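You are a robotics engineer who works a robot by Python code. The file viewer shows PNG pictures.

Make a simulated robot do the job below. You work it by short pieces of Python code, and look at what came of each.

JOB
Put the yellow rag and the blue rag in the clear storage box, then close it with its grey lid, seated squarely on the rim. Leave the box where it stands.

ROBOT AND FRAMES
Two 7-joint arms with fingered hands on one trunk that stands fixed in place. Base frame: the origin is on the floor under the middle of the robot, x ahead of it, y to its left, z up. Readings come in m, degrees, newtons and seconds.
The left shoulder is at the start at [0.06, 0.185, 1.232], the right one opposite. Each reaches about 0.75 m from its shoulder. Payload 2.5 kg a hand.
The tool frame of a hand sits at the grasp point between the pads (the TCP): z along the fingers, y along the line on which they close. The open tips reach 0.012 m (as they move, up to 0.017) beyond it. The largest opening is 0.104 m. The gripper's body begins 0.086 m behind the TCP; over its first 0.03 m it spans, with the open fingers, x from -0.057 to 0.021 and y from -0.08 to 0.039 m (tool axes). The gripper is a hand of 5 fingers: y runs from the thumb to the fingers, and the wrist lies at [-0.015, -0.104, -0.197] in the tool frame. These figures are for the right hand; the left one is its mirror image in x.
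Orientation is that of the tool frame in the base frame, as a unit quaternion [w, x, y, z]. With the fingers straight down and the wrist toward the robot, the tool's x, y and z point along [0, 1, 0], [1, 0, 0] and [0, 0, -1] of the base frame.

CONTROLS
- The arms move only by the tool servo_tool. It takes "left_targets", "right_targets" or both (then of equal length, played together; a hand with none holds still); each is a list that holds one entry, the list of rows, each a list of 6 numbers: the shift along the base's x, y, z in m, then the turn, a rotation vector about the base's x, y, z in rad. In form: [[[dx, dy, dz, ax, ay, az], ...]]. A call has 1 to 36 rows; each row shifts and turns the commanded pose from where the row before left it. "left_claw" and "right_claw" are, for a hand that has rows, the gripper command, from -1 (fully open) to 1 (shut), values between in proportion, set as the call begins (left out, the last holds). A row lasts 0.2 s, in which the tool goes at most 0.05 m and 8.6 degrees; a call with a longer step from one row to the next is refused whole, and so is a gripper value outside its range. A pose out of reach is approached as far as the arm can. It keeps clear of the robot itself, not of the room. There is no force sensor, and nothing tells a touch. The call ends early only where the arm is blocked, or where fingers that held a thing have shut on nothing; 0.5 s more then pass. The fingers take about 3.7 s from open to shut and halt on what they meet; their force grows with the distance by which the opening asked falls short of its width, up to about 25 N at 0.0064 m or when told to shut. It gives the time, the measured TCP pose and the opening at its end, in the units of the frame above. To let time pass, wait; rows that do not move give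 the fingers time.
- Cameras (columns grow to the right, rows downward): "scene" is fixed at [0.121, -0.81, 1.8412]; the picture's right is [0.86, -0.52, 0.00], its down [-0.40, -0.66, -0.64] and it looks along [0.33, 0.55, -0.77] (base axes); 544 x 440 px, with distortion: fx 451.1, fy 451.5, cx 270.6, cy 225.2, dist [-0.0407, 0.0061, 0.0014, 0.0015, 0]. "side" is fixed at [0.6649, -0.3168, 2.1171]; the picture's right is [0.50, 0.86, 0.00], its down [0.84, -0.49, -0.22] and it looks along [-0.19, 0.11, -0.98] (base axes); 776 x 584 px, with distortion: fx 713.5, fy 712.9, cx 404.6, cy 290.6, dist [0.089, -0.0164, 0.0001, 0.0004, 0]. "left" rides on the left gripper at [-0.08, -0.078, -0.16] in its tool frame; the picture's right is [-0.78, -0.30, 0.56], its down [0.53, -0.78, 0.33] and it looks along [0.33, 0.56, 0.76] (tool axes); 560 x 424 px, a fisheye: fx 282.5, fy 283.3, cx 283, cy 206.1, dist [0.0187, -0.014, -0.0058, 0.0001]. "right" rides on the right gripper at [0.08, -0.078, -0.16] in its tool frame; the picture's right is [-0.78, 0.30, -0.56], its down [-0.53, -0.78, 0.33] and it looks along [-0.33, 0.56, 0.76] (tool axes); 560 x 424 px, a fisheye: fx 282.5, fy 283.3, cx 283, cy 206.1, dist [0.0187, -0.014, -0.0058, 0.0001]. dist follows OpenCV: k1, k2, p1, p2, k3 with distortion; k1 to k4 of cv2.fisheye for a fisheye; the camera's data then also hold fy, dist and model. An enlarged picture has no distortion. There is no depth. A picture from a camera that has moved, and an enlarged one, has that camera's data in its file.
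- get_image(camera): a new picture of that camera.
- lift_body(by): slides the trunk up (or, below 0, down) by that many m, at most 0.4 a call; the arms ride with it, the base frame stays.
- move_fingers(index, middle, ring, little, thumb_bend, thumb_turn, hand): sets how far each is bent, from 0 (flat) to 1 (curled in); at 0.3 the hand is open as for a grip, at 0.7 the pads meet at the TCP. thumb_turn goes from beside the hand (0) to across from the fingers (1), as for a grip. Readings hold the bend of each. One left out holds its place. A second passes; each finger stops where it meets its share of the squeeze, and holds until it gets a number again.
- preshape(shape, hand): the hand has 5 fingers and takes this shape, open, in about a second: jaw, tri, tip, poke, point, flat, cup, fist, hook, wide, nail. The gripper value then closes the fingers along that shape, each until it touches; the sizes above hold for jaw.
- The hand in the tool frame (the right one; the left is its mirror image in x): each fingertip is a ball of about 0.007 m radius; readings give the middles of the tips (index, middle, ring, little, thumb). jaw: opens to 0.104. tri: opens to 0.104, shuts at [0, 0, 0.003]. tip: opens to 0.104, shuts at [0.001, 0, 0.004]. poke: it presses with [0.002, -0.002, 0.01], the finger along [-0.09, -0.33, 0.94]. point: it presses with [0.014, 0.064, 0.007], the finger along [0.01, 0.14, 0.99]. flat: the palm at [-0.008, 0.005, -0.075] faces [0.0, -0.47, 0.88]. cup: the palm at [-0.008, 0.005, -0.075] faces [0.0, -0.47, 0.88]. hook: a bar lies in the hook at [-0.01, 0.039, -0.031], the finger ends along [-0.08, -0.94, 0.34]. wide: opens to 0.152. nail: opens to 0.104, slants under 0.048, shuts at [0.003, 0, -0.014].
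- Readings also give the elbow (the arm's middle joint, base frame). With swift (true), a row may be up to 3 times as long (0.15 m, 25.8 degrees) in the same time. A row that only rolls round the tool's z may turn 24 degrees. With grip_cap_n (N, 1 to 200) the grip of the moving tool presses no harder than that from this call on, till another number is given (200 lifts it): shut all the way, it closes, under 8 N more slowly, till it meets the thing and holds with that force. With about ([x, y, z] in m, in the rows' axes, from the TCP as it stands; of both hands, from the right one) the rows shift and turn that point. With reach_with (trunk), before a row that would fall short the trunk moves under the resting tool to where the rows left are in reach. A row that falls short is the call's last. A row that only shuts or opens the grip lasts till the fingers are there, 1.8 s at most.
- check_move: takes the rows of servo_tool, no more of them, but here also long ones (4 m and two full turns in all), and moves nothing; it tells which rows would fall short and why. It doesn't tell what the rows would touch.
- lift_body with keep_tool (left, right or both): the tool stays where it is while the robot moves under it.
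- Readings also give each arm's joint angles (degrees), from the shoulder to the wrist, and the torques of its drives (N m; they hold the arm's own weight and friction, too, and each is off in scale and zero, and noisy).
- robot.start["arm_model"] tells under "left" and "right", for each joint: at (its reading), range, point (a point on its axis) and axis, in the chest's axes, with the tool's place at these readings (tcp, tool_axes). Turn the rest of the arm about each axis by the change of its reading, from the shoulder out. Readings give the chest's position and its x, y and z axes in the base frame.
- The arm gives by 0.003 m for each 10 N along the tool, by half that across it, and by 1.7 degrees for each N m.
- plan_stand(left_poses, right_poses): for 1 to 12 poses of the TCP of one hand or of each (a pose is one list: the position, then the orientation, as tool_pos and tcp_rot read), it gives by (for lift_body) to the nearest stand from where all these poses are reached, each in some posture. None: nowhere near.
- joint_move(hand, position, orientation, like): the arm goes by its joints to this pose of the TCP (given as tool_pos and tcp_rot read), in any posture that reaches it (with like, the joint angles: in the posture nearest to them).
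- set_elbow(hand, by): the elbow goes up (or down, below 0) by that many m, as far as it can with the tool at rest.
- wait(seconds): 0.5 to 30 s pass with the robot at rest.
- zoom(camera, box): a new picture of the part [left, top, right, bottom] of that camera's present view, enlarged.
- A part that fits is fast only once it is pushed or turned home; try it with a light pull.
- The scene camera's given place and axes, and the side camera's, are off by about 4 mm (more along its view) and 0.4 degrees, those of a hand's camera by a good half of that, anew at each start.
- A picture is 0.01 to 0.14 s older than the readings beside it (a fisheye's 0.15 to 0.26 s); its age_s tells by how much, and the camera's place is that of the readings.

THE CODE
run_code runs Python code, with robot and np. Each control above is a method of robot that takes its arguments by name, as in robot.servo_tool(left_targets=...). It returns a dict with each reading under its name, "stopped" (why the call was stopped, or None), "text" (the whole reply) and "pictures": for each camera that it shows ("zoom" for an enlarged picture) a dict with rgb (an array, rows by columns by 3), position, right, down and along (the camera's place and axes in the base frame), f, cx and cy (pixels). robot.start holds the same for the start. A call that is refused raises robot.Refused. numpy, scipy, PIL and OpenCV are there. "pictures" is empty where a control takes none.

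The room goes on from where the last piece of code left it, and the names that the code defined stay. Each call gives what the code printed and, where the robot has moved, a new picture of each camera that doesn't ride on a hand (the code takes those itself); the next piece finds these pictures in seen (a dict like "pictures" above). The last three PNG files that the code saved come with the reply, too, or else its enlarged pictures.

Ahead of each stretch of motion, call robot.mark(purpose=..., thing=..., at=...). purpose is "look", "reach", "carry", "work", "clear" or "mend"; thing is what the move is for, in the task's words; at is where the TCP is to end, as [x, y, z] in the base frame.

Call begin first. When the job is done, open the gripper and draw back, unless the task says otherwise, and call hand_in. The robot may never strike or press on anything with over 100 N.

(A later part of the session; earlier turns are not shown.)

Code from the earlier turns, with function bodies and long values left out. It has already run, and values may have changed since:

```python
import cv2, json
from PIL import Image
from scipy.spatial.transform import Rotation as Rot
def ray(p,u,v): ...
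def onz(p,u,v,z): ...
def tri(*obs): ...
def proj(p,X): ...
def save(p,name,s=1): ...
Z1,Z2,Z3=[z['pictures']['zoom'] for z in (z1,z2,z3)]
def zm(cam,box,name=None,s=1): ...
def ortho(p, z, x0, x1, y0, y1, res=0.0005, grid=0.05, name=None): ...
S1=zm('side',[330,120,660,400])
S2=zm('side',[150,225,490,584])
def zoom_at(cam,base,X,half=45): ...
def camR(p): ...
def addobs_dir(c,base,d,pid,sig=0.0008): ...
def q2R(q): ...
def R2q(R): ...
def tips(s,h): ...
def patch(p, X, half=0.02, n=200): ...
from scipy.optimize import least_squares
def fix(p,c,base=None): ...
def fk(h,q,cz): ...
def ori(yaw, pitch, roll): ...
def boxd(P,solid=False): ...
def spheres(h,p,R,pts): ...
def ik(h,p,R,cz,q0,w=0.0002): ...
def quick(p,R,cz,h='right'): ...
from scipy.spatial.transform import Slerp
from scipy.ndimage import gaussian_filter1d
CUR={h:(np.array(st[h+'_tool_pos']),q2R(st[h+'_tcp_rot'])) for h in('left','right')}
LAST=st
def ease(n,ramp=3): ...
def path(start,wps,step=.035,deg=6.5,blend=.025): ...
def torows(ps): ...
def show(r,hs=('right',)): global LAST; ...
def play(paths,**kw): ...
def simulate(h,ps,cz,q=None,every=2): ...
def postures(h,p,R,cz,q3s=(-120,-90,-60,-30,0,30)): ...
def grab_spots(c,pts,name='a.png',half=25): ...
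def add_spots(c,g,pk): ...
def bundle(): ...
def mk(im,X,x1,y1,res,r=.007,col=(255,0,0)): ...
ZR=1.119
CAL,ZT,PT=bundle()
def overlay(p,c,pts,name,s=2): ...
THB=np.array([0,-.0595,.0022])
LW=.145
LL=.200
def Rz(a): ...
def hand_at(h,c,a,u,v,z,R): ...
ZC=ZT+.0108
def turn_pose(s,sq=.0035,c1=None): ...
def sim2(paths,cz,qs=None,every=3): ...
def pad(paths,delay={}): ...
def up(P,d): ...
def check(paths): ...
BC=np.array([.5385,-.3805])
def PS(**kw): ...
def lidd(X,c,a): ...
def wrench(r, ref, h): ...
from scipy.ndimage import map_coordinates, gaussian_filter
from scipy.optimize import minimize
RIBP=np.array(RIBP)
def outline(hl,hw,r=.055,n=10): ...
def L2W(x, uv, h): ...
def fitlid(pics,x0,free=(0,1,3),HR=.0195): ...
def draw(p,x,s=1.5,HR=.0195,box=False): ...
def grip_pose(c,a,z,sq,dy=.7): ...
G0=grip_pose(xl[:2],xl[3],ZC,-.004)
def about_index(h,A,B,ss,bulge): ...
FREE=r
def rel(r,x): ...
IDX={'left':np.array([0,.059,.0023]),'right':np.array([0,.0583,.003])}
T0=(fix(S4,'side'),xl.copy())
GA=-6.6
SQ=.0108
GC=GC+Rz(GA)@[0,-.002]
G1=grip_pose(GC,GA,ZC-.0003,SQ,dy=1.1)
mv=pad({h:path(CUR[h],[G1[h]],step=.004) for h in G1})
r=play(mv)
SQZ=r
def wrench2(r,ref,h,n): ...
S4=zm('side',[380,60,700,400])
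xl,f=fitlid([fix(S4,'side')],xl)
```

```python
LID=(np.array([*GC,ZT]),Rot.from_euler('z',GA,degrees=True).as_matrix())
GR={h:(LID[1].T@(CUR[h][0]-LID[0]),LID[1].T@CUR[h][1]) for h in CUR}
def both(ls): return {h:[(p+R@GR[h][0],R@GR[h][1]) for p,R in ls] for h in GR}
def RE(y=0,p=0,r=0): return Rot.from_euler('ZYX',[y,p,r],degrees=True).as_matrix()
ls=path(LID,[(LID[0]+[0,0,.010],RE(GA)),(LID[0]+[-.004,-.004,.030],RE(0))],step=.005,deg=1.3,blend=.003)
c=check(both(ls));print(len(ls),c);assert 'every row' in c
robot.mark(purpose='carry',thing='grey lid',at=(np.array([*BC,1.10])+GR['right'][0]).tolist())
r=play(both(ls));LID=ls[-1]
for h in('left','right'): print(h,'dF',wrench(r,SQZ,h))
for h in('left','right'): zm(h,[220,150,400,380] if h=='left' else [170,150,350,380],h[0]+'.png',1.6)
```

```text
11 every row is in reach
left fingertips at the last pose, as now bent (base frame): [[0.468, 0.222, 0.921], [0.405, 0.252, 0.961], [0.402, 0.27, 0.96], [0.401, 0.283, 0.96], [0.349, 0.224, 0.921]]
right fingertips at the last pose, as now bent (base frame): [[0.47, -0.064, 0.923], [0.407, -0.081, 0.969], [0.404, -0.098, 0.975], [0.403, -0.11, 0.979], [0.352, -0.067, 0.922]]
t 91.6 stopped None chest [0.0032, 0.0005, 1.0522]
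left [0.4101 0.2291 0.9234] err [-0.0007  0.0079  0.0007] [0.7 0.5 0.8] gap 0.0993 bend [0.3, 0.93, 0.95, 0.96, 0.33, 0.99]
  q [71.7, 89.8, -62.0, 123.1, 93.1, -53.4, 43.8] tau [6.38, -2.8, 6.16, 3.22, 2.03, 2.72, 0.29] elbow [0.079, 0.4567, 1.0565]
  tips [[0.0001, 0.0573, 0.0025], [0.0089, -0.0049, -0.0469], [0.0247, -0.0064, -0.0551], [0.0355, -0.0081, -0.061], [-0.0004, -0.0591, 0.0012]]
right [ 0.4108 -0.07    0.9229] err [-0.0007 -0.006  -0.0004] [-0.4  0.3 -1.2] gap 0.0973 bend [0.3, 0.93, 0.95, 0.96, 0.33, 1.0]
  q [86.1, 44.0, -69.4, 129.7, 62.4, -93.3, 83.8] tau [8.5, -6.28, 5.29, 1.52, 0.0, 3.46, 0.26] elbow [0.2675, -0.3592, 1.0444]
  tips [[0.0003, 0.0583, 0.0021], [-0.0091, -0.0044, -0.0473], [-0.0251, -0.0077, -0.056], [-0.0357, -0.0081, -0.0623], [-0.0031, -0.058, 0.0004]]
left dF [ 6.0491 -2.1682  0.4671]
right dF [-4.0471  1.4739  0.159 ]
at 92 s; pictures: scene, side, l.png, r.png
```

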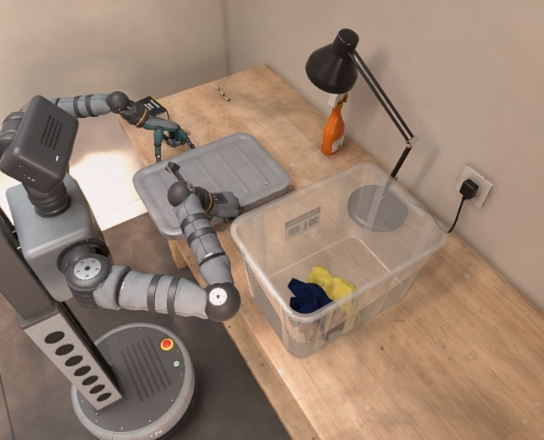

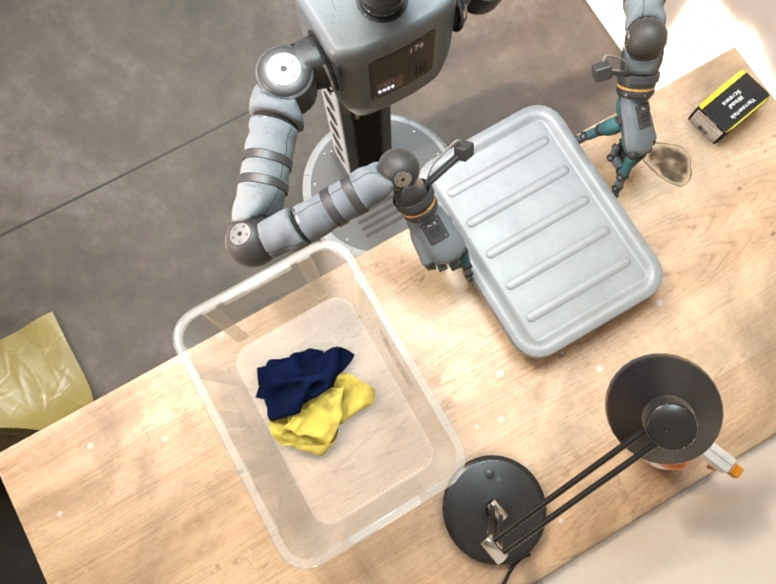

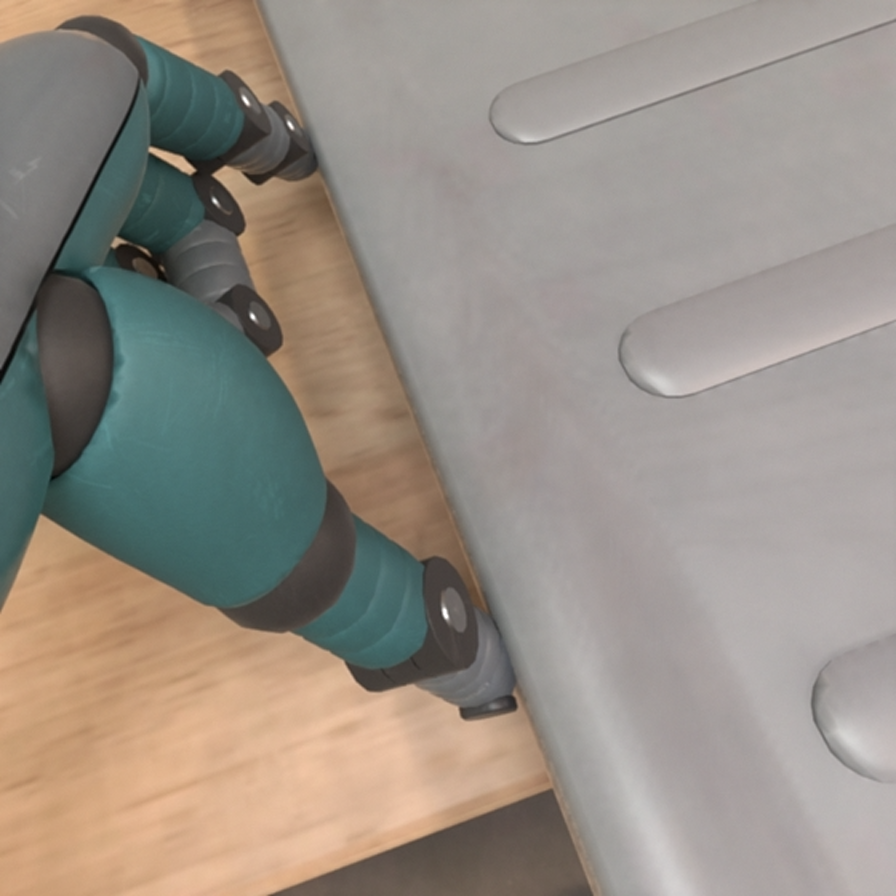

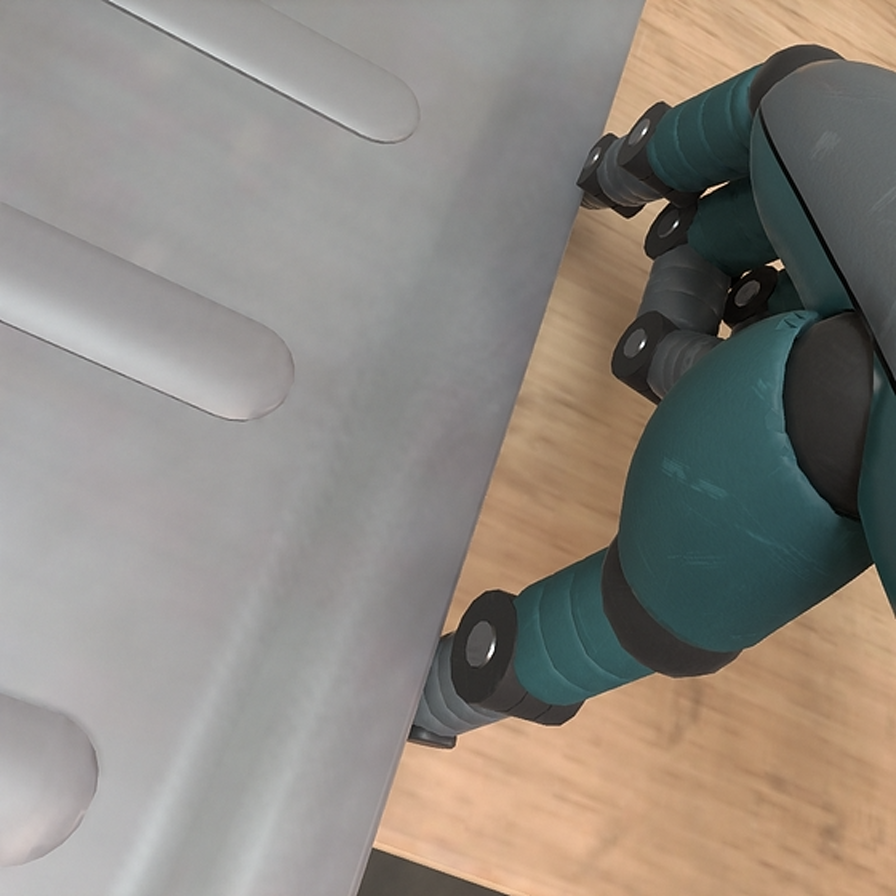

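```python
a=np.array(Image.open('r.png'));b=zm('right',[170,150,350,380]);b=cv2.resize(b['rgb'],None,fx=1.6,fy=1.6,interpolation=cv2.INTER_CUBIC)
print('change',np.abs(gaussian_filter(a.mean(2),2)-gaussian_filter(b.mean(2),2)).max())
# fit by the silhouette: grey lid against coloured wood, plus ribs
def pics_now(bs,bc):
    out={'side':fix(zm('side',bs),'side'),'scene':fix(zm('scene',bc),'scene')}
    for h in('left','right'):
        b=robot.get_image(camera=h)['pictures'][h];out[h]=fix(b,h,b)
    return out
def ribfit(pics,x0,free=(0,1,2,3,4,5),HR=.0195,span=(.004,.0025,.002)):
    x=np.array(x0,float)
    for sp in span:
        M=[];t=np.linspace(-sp-.002,sp+.002,81)
        for p in pics:
            g=gaussian_filter(np.log(p['rgb'].mean(2)+5.),.6)
            for rp in RIBP:
                tg=np.array([-rp[3],rp[2]]);ks=(-.004,-.002,0,.002,.004) if abs(rp[2])==1 else (-.0007,0,.0007)
                uv=np.stack([proj(p,L2W(x,rp[:2]+t[:,None]*rp[2:]+k*tg,HR)) for k in ks])
                if uv.min()<2 or uv[...,0].max()>g.shape[1]-3 or uv[...,1].max()>g.shape[0]-3: continue
                v=map_coordinates(g,[uv[...,1],uv[...,0]],order=1).mean(0)
                if v.min()<np.log(70): continue
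                d2=gaussian_filter1d(v,.0005/(t[1]-t[0]),order=2);d2[np.abs(t)>sp]=-1;i=d2.argmax();st_=d2[i]*(.0005/(t[1]-t[0]))**2
                if st_>.002:
                    o,d=ray(p,*uv[len(ks)//2,i]);M.append((o,d,rp,min(1,st_/.008)))
        O=np.array([m[0] for m in M]);D=np.array([m[1] for m in M]);RP=np.array([m[2] for m in M]);W=np.array([m[3] for m in M])
        def res(d):
            y=x.copy();y[list(free)]+=d;R=RE(*y[3:]);o=(O-y[:3])@R;dd=D@R;X=o+dd*((HR-o[:,2])/dd[:,2])[:,None]
            return ((X[:,:2]-RP[:,:2])*RP[:,2:]).sum(1)*W*1000
        s=least_squares(res,np.zeros(len(free)),loss='cauchy',f_scale=.6,x_scale=np.array([.001,.001,.001,.4,.4,.4])[list(free)]);x[list(free)]+=s.x
    return x,len(M),np.median(np.abs(s.fun))
print('table',ribfit([T0[0]],T0[1],free=(0,1,3)),ribfit([fix(S1,'side'),fix(Z2,'scene')],[.468,-.012,ZT,-91.8,0,0]))
pp=pics_now([400,80,700,380],[120,110,310,260])
xa=ribfit([pp['side'],pp['scene']],[.452,.080,ZT+.028,0,0,0]);print(xa);xa=xa[0];rel(LAST,xa)
save(draw(pp['side'],xa),'a.png');save(draw(pp['scene'],xa,2),'b.png');save(draw(pp['right'],xa,2),'c.png')
```

```text
change 12.379595129295495
table (array([ 0.4563,  0.0838,  0.8805, -6.4586,  0.    ,  0.    ]), 229, np.float64(0.7517396863061521)) (array([  0.4687,  -0.0132,   0.8819, -91.6432,  -0.3274,   0.0821]), 391, np.float64(0.38758863946792427))
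(array([ 0.4521,  0.078 ,  0.9087,  0.1111,  0.6069, -0.7814]), 371, np.float64(0.3951404280448448))
left tips in lid frame [[0.0155, 0.1501, 0.0144], [-0.1009, 0.1499, 0.015]]
right tips in lid frame [[0.0166, -0.1482, 0.0106], [-0.0997, -0.1504, 0.0099]]
at 92 s; pictures: a.png, b.png, c.png
```

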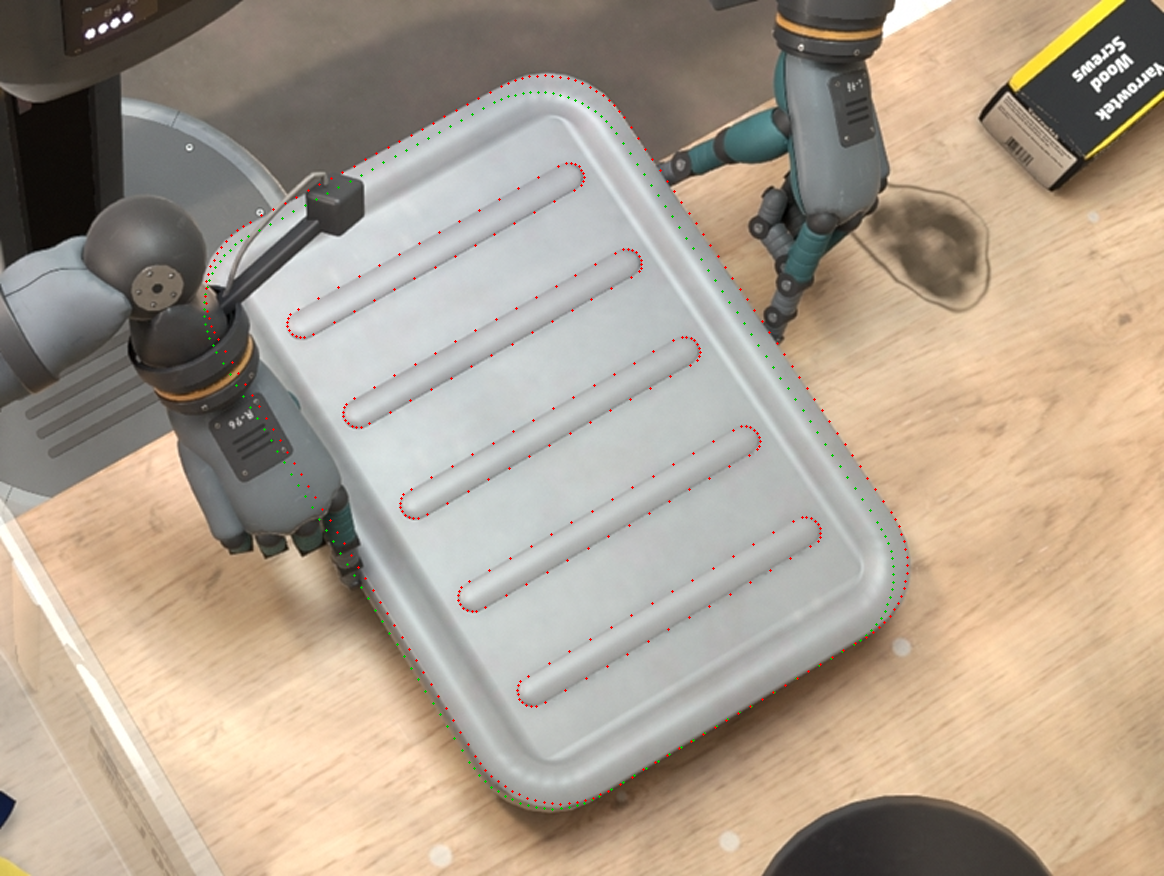

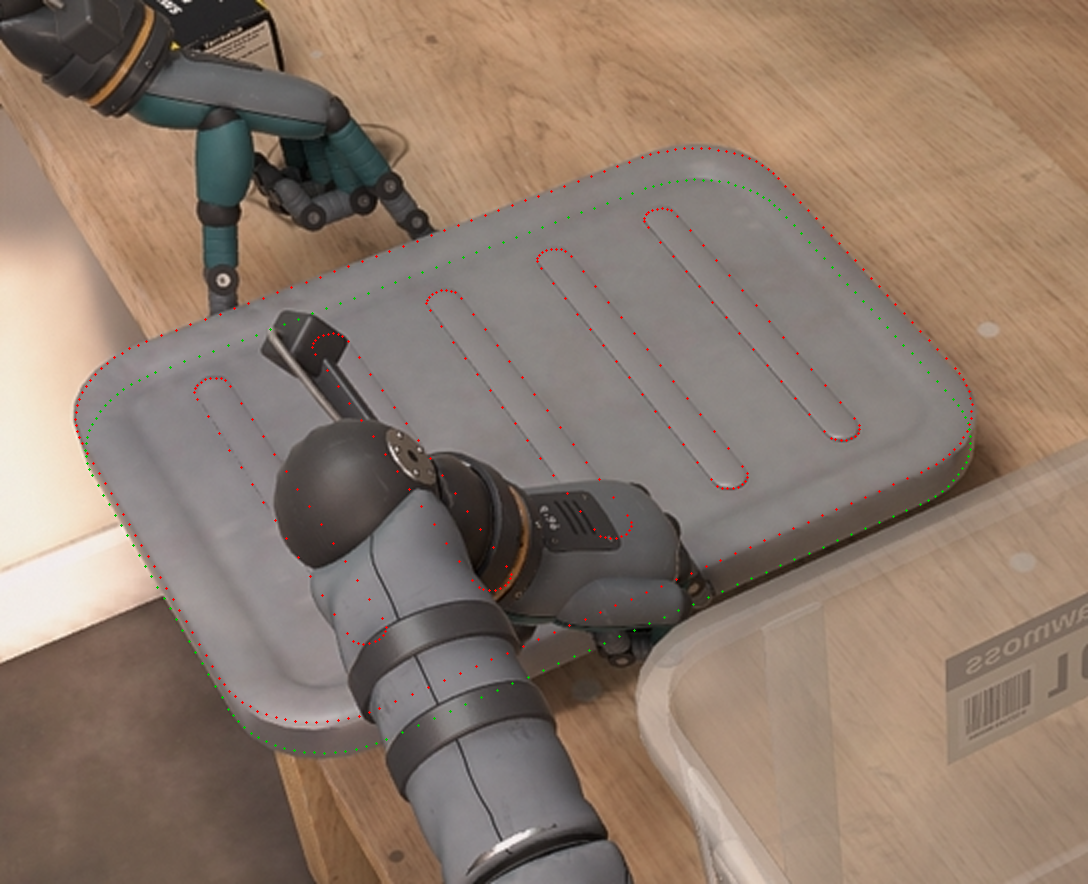

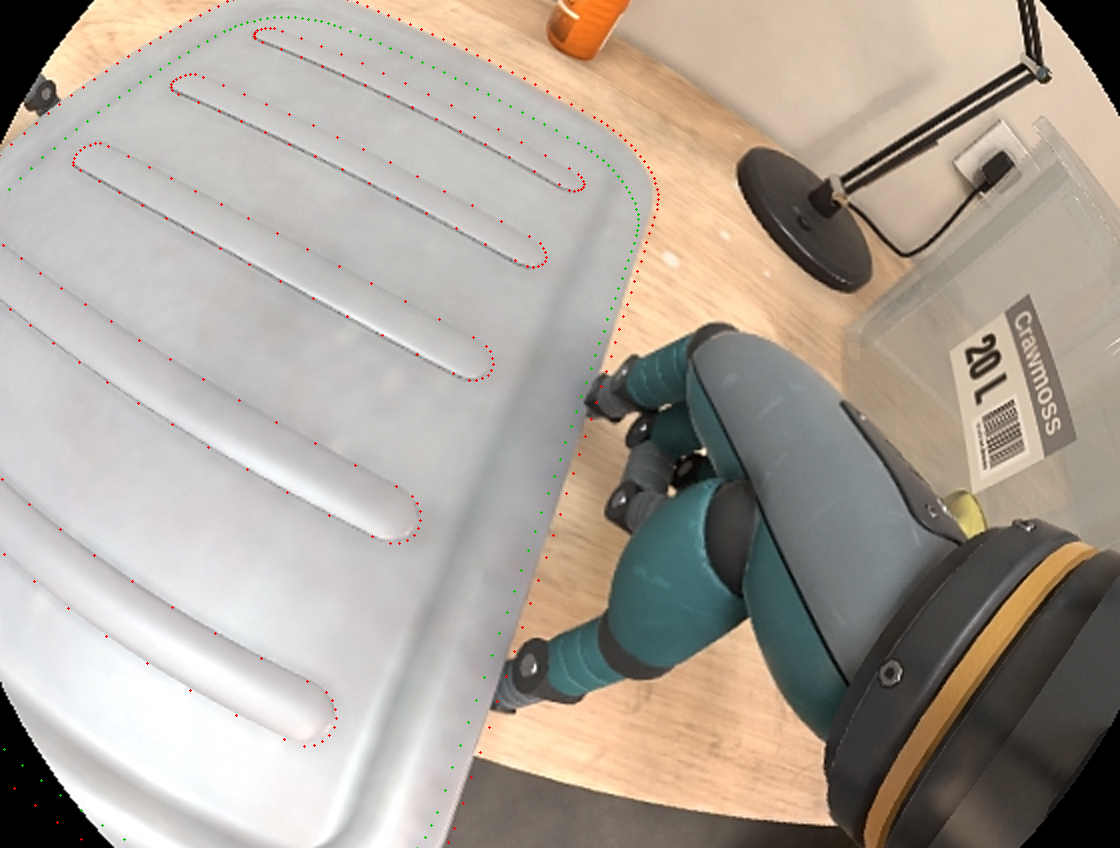

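```python
r=robot.lift_body(by=0.238)
for h in CUR: CUR[h]=(CUR[h][0]+[0,0,.238],CUR[h][1])
LID=(LID[0]+[0,0,.238],LID[1]);show(r,('left','right'));print(r['trunk travel left (down, up)'])
pp=pics_now([420,30,776,380],[100,40,330,220])
xa=ribfit([pp['side'],pp['scene']],[.452,.079,ZT+.028+.238,0,0,0]);print(xa);xa=xa[0];rel(LAST,xa)
save(draw(pp['scene'],xa,2),'b.png')
for h in('left','right'): zm(h,[220,150,400,380] if h=='left' else [170,150,350,380],h[0]+'.png',1.6)
```

```text
t 95.4 stopped None chest [0.0046, 0.0008, 1.2904]
left [0.4113 0.2295 1.1603] err [ 0.0005  0.0083 -0.0004] [0.5 0.4 1.2] gap 0.0909 bend [0.31, 0.93, 0.95, 0.96, 0.34, 1.0]
  q [70.0, 89.9, -60.6, 123.2, 92.6, -53.1, 44.3] tau [6.24, -3.02, 5.99, 3.56, 2.31, 2.6, 0.16] elbow [0.0834, 0.4556, 1.2928]
  tips [[-0.0004, 0.0585, 0.001], [0.0089, -0.0049, -0.0469], [0.0247, -0.0064, -0.0551], [0.0355, -0.0081, -0.061], [0.0025, -0.055, 0.0007]]
right [ 0.4122 -0.069   1.1604] err [ 0.0007 -0.005  -0.0009] [-0.5  0.6 -1.3] gap 0.099 bend [0.3, 0.93, 0.95, 0.96, 0.33, 1.0]
  q [86.7, 44.1, -70.4, 129.5, 62.6, -92.8, 84.1] tau [8.99, -6.32, 5.73, 1.36, -0.09, 3.49, 0.23] elbow [0.2693, -0.3576, 1.2866]
  tips [[0.0009, 0.0582, 0.002], [-0.0091, -0.0044, -0.0473], [-0.0251, -0.0077, -0.056], [-0.0357, -0.0081, -0.0623], [-0.003, -0.0572, 0.0013]]
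[-0.845, 0.005]
(array([ 0.4523,  0.0796,  1.1458,  0.2806,  0.6358, -0.7456]), 326, np.float64(0.3606406418669268))
left tips in lid frame [[0.0181, 0.1494, 0.0158], [-0.0954, 0.1515, 0.0138]]
right tips in lid frame [[0.0173, -0.1483, 0.0111], [-0.0982, -0.1504, 0.0098]]
at 99 s; pictures: scene, side, b.png, l.png, r.png
```

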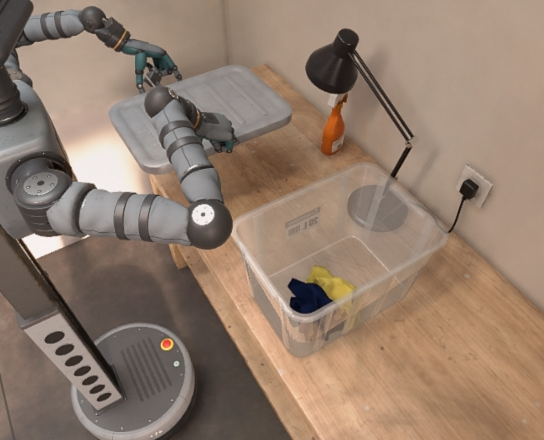

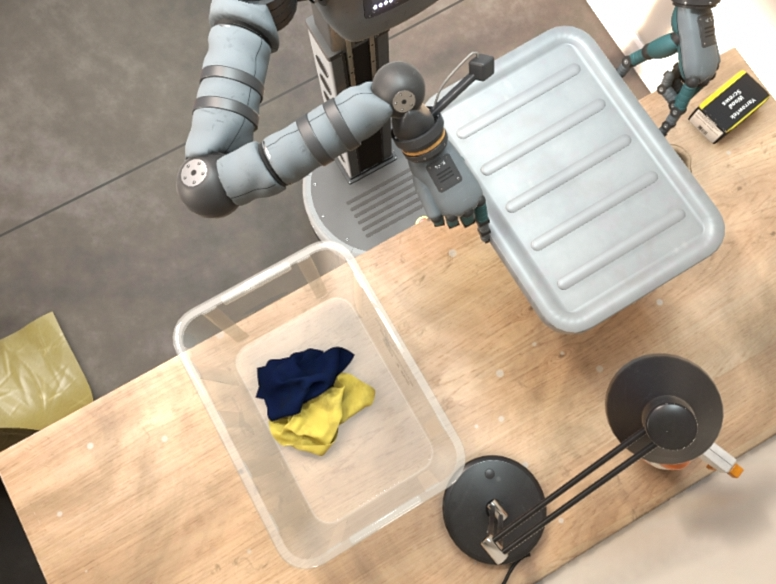

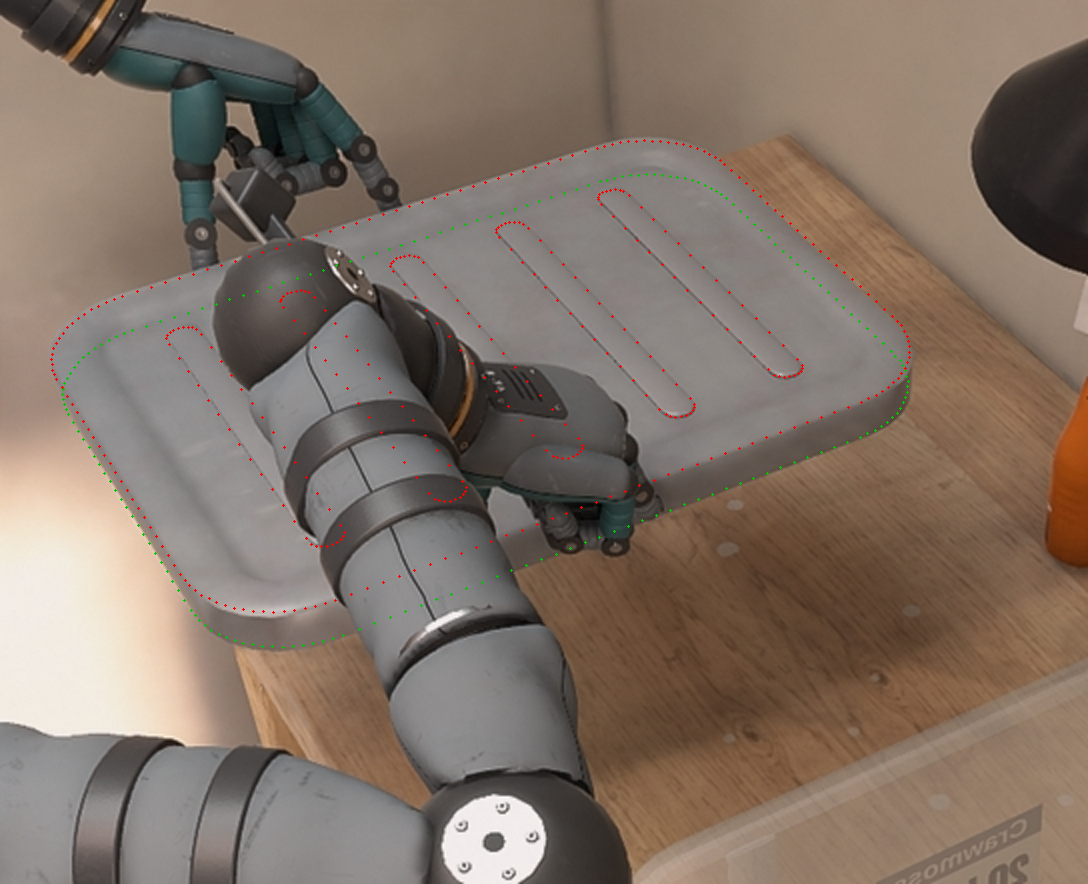

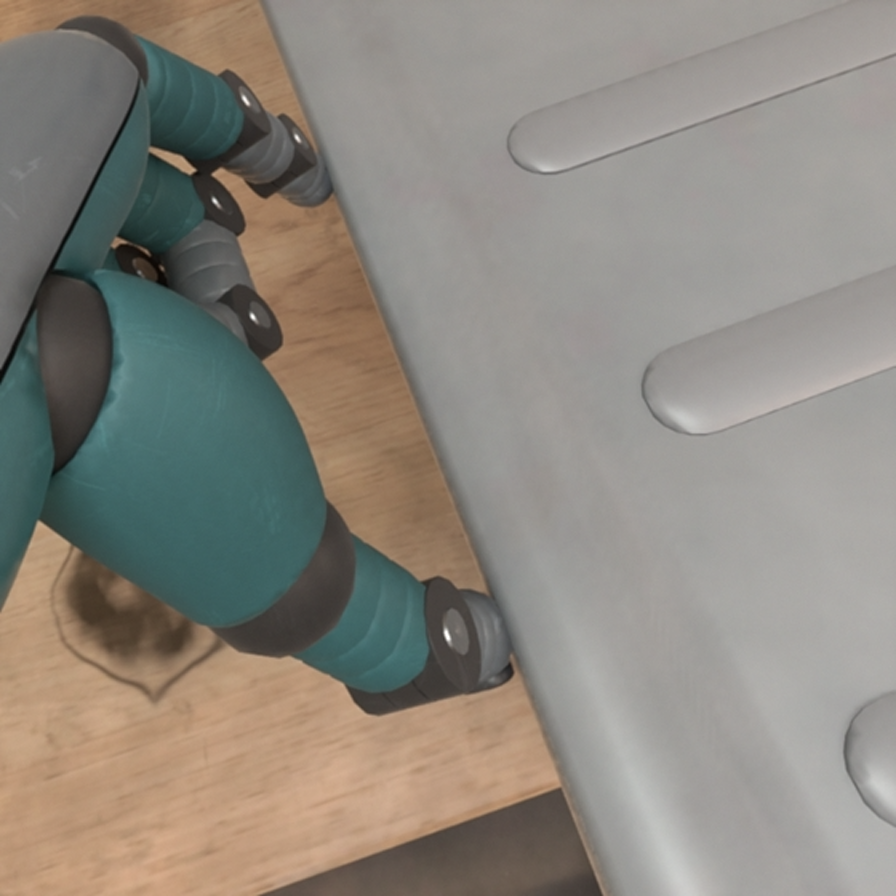

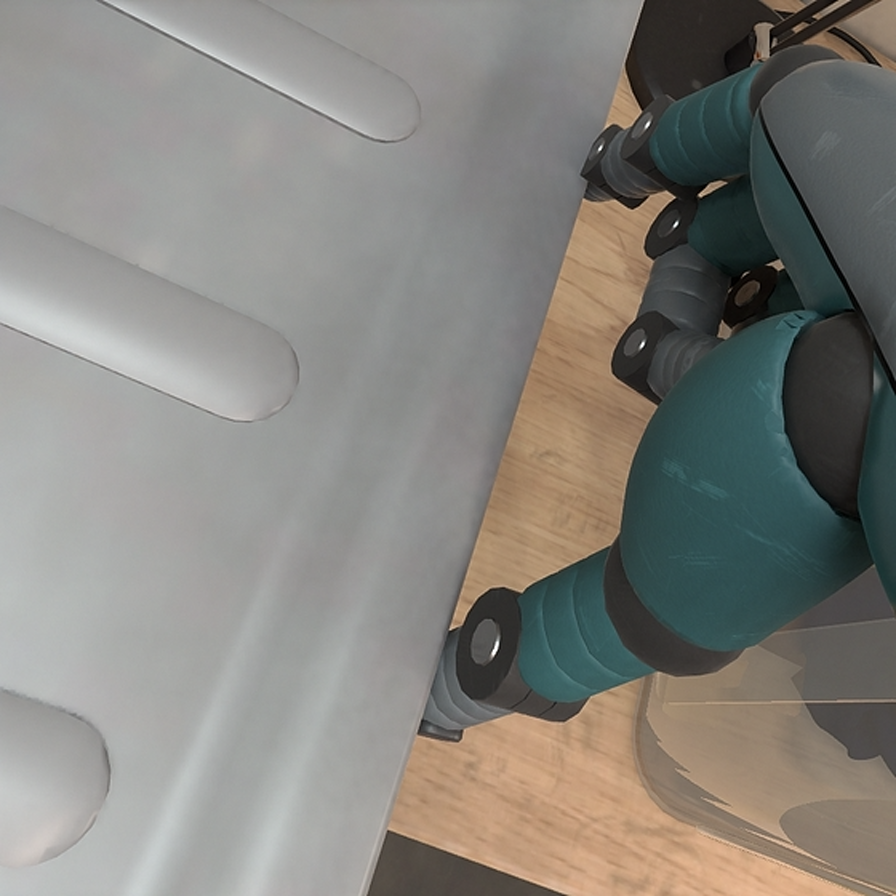

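```python
for h in('left','right'): zm(h,[220,150,400,380] if h=='left' else [170,150,350,380],h[0]+'.png',1.6)
zm('side',[590,0,740,160],'a.png',1.3);
```

```text
at 103 s; pictures: l.png, r.png, a.png
```

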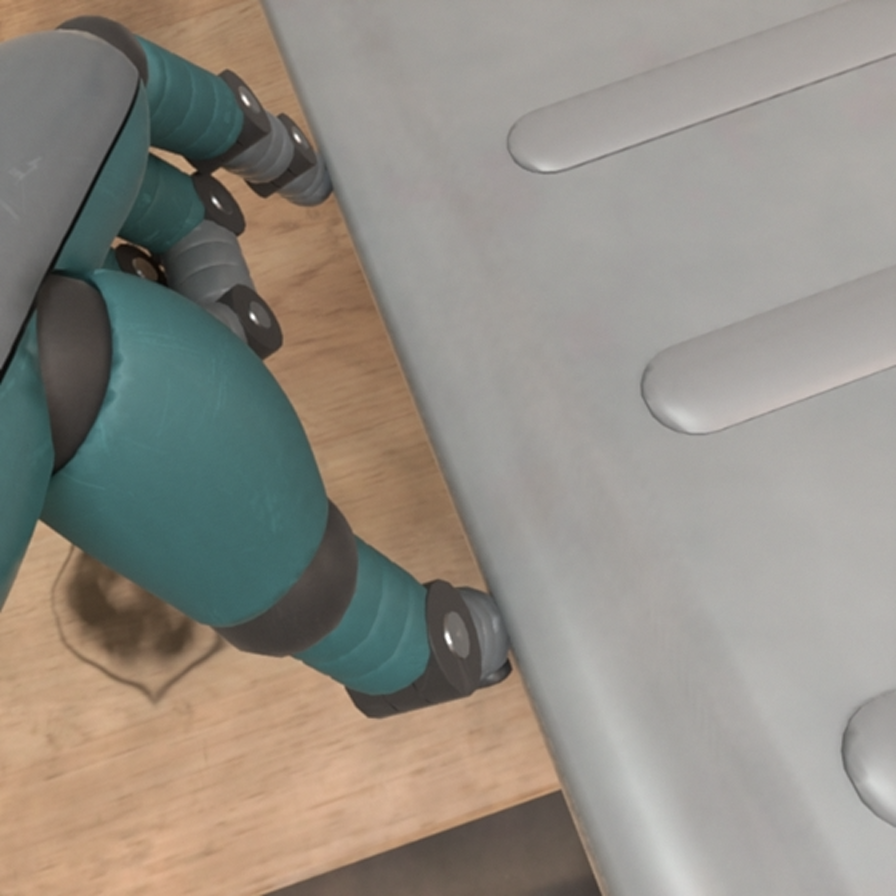

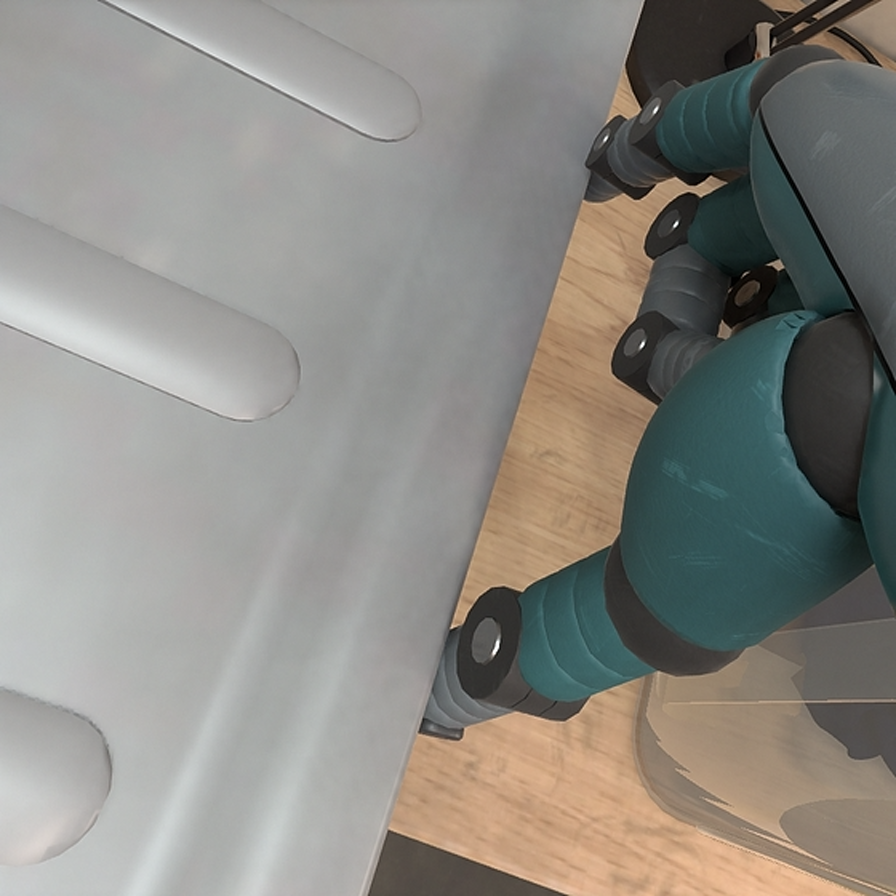

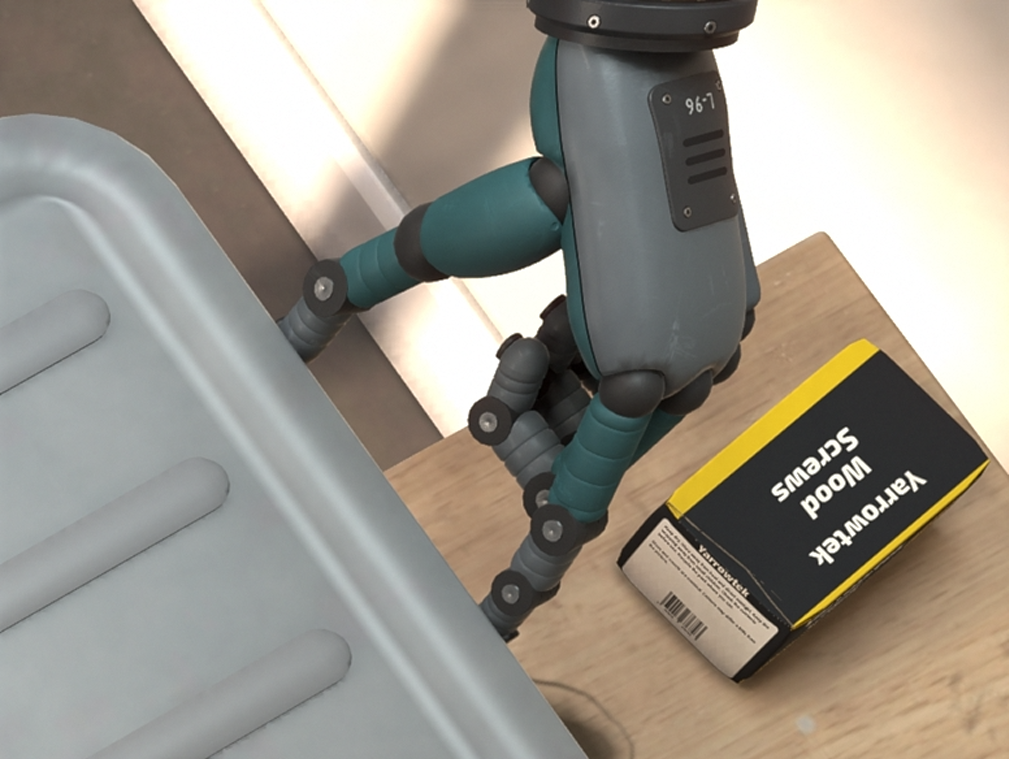

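```python
_e=ease
def ease(n,ramp=5): return _e(n,ramp)
ls=path(LID,[([.462,-.08,1.156],RE()),([.48,-.23,1.156],RE()),([.530,-.362,1.150],RE()),([.5385,-.3805,1.140],RE())],step=.021,blend=.03)
ease=_e
c=check(both(ls[::3]+ls[-1:]));print(len(ls),c);assert 'every row' in c
r=play(both(ls));LID=ls[-1]
pp=pics_now([150,215,490,584],[215,130,465,340])
for h in('left','right'): save(pp[h],h[0]+'.png',2)
save(pp['side'],'a.png',1.5)
```

```text
29 every row is in reach
left fingertips at the last pose, as now bent (base frame): [[0.546, -0.239, 1.15], [0.492, -0.206, 1.191], [0.489, -0.188, 1.19], [0.488, -0.176, 1.19], [0.44, -0.235, 1.152]]
right fingertips at the last pose, as now bent (base frame): [[0.546, -0.521, 1.149], [0.493, -0.539, 1.199], [0.49, -0.557, 1.205], [0.489, -0.569, 1.209], [0.441, -0.526, 1.152]]
t 110.9 stopped None chest [0.005, -0.0043, 1.2884]
left [ 0.4986 -0.2342  1.1519] err [ 0.0011  0.0034 -0.0004] [0.8 0.5 1. ] gap 0.0839 bend [0.36, 0.93, 0.95, 0.96, 0.38, 0.99]
  q [94.6, -9.3, -88.1, 70.1, 57.8, -64.2, 97.1] tau [11.19, -4.71, 8.13, 1.54, -0.48, 3.61, 0.28] elbow [0.3225, 0.1235, 1.3097]
  tips [[-0.0013, 0.0513, 0.0042], [0.0089, -0.0049, -0.0469], [0.0247, -0.0064, -0.0551], [0.0355, -0.0081, -0.061], [0.0025, -0.055, 0.0007]]
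right [ 0.4965 -0.5354  1.1521] err [-0.0017 -0.0126 -0.0008] [-0.3  0.3 -1.4] gap 0.0878 bend [0.36, 0.93, 0.95, 0.96, 0.38, 1.0]
  q [87.4, 66.5, -62.0, 37.0, 94.6, -75.7, -28.8] tau [8.1, -6.7, 3.73, 4.6, 3.18, -1.2, 0.16] elbow [0.1829, -0.4247, 1.2934]
  tips [[0.001, 0.0476, 0.005], [-0.0091, -0.0044, -0.0473], [-0.0251, -0.0077, -0.056], [-0.0357, -0.0081, -0.0623], [-0.0007, -0.0558, 0.0016]]
at 112 s; pictures: scene, side, l.png, r.png, a.png
```

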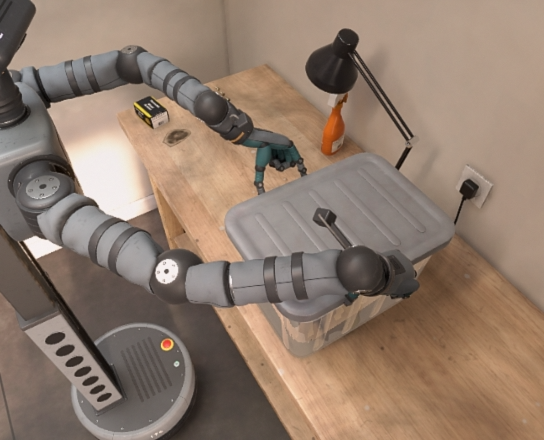

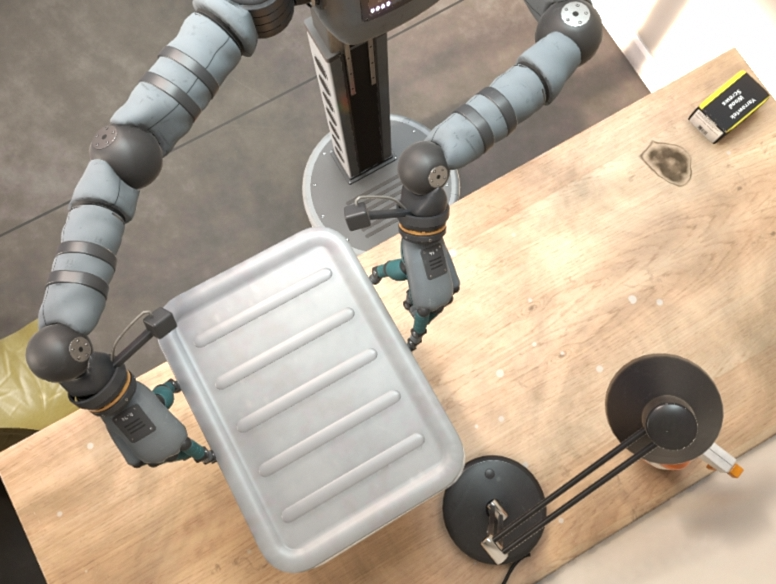

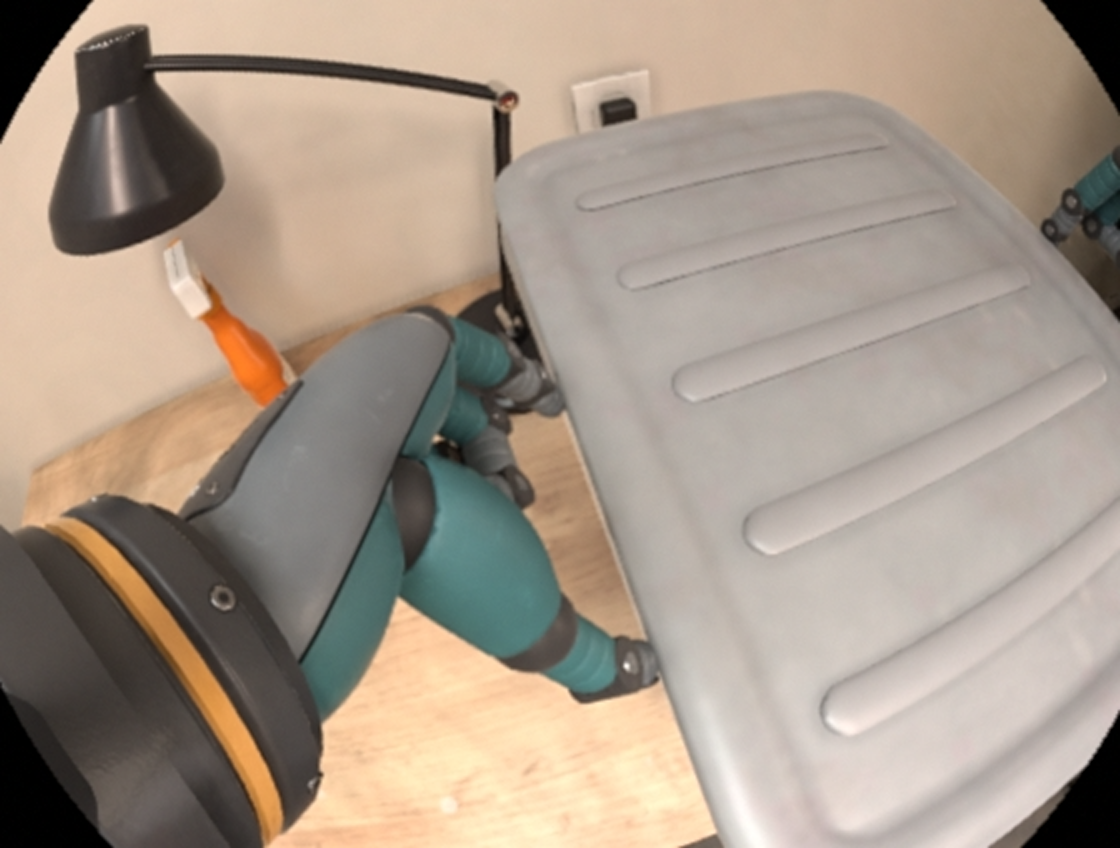

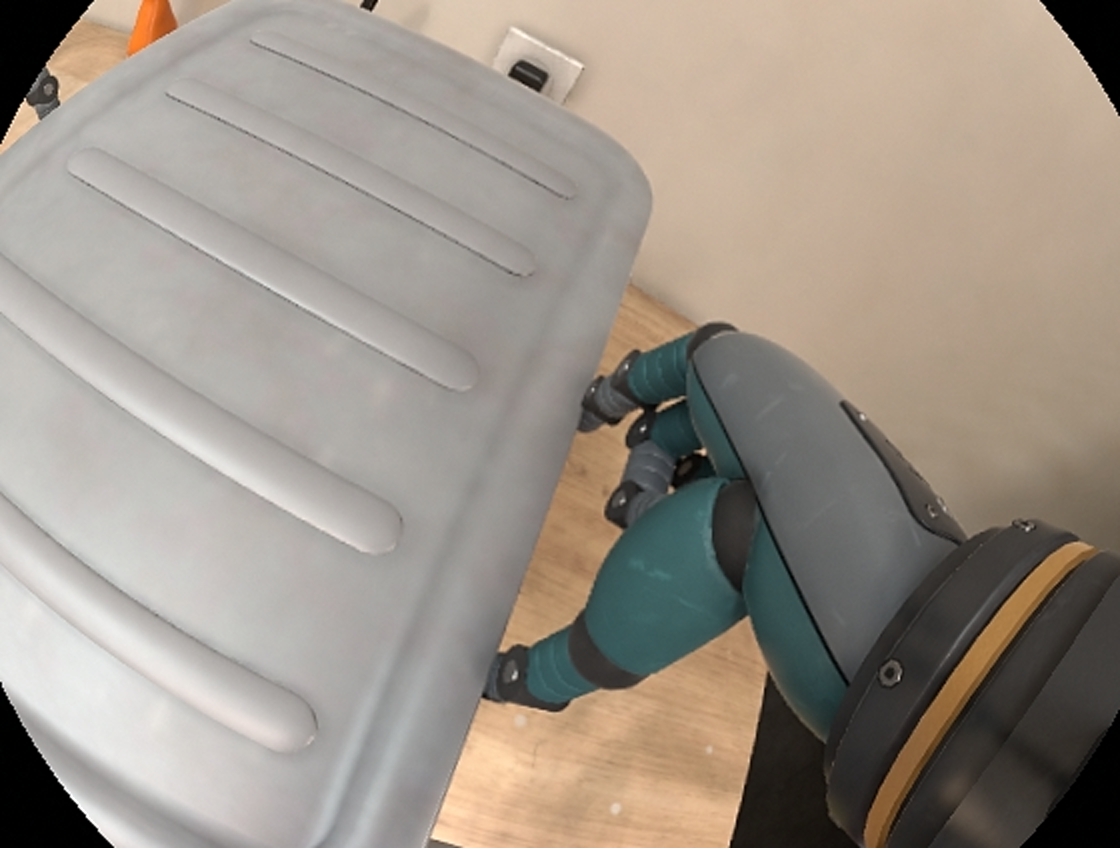

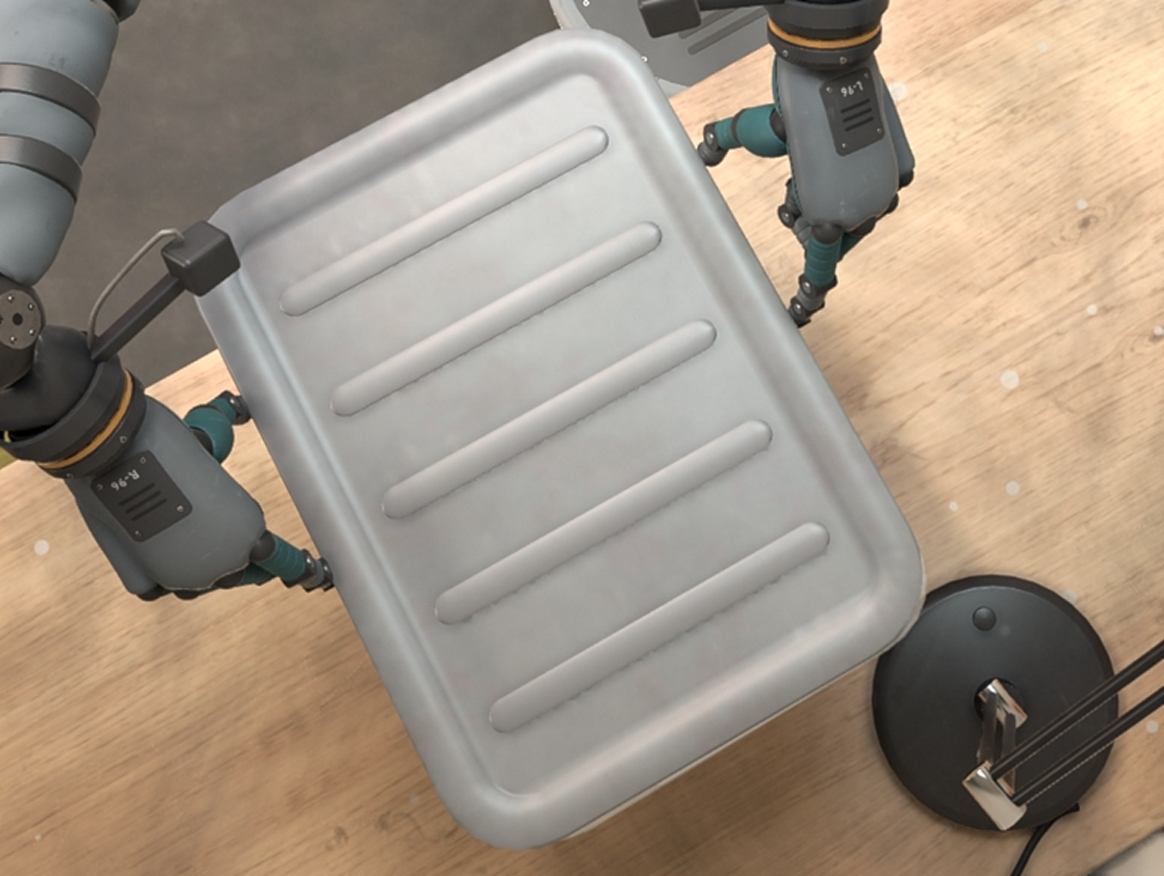

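```python
pp=pics_now([150,215,490,584],[215,130,465,340])
def init_from(p,a,b,z):
    A=onz(p,a[0]/1.5,a[1]/1.5,z+.02);B=onz(p,b[0]/1.5,b[1]/1.5,z+.02);c=(A+B)/2;return [c[0],c[1],z,np.degrees(np.arctan2(-(B-A)[0],(B-A)[1])),0,0]
x0=init_from(pp['side'],(397,503),(701,335),1.139);print(x0)
xa=ribfit([pp['side'],pp['scene']],x0);print(xa);xa=xa[0];rel(LAST,xa)
for h in('left','right'): print(h,ribfit([pp[h]],xa))
save(draw(pp['side'],xa,box=True),'a.png');save(draw(pp['scene'],xa,2,box=True),'b.png')
# rim edges in the earlier side picture
fS2=fix(S2,'side');g=fS2['rgb'].astype(float)
def edge(p,P0_,n,tg,half=.04):
    g=p['rgb'].astype(float);t=np.linspace(-.005,.005,101);v=0
    for k in np.linspace(-half,half,21):
        uv=proj(p,np.array(P0_)+t[:,None]*np.array(n)+k*np.array(tg));v=v+np.stack([map_coordinates(g[...,c],uv.T[::-1],order=1) for c in range(3)],1)
    d=np.linalg.norm(gaussian_filter1d(v,4,axis=0,order=1),axis=1);return (np.array(P0_)+t[d.argmax()]*np.array(n))[:2]
z=1.114
print('far',[edge(fS2,[.7345,y,z],[1,0,0],[0,1,0],.012) for y in(-.31,-.45)])
print('near',[edge(fS2,[.3425,y,z],[1,0,0],[0,1,0],.012) for y in(-.31,-.45)])
print('left',[edge(fS2,[x,-.24,z],[0,1,0],[1,0,0],.03) for x in(.44,.64)])
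print('right',[edge(fS2,[x,-.5215,z],[0,1,0],[1,0,0],.02) for x in(.43,.66)])
```

```text
[np.float64(0.5315926103141828), np.float64(-0.3845977245189398), 1.139, np.float64(-0.9285370637679553), 0, 0]
(array([ 0.5307, -0.3858,  1.1369, -0.7179,  0.5584, -0.2746]), 387, np.float64(0.285280352549997))
left tips in lid frame [[0.0172, 0.1491, 0.0126], [-0.0892, 0.1519, 0.0133]]
right tips in lid frame [[0.0152, -0.1484, 0.0101], [-0.0883, -0.1504, 0.0116]]
left (array([ 0.5327, -0.3878,  1.1343, -0.7638,  0.3927, -0.304 ]), 134, np.float64(0.09399929182318911))
right (array([ 0.5327, -0.3843,  1.134 , -0.7588,  0.2058, -0.3604]), 134, np.float64(0.10815890550700327))
far [array([ 0.7347, -0.31  ]), array([ 0.7346, -0.45  ])]
near [array([ 0.3414, -0.31  ]), array([ 0.3413, -0.45  ])]
left [array([ 0.44  , -0.2399]), array([ 0.64  , -0.2399])]
right [array([ 0.43  , -0.5203]), array([ 0.66  , -0.5207])]
at 115 s; pictures: a.png, b.png
```

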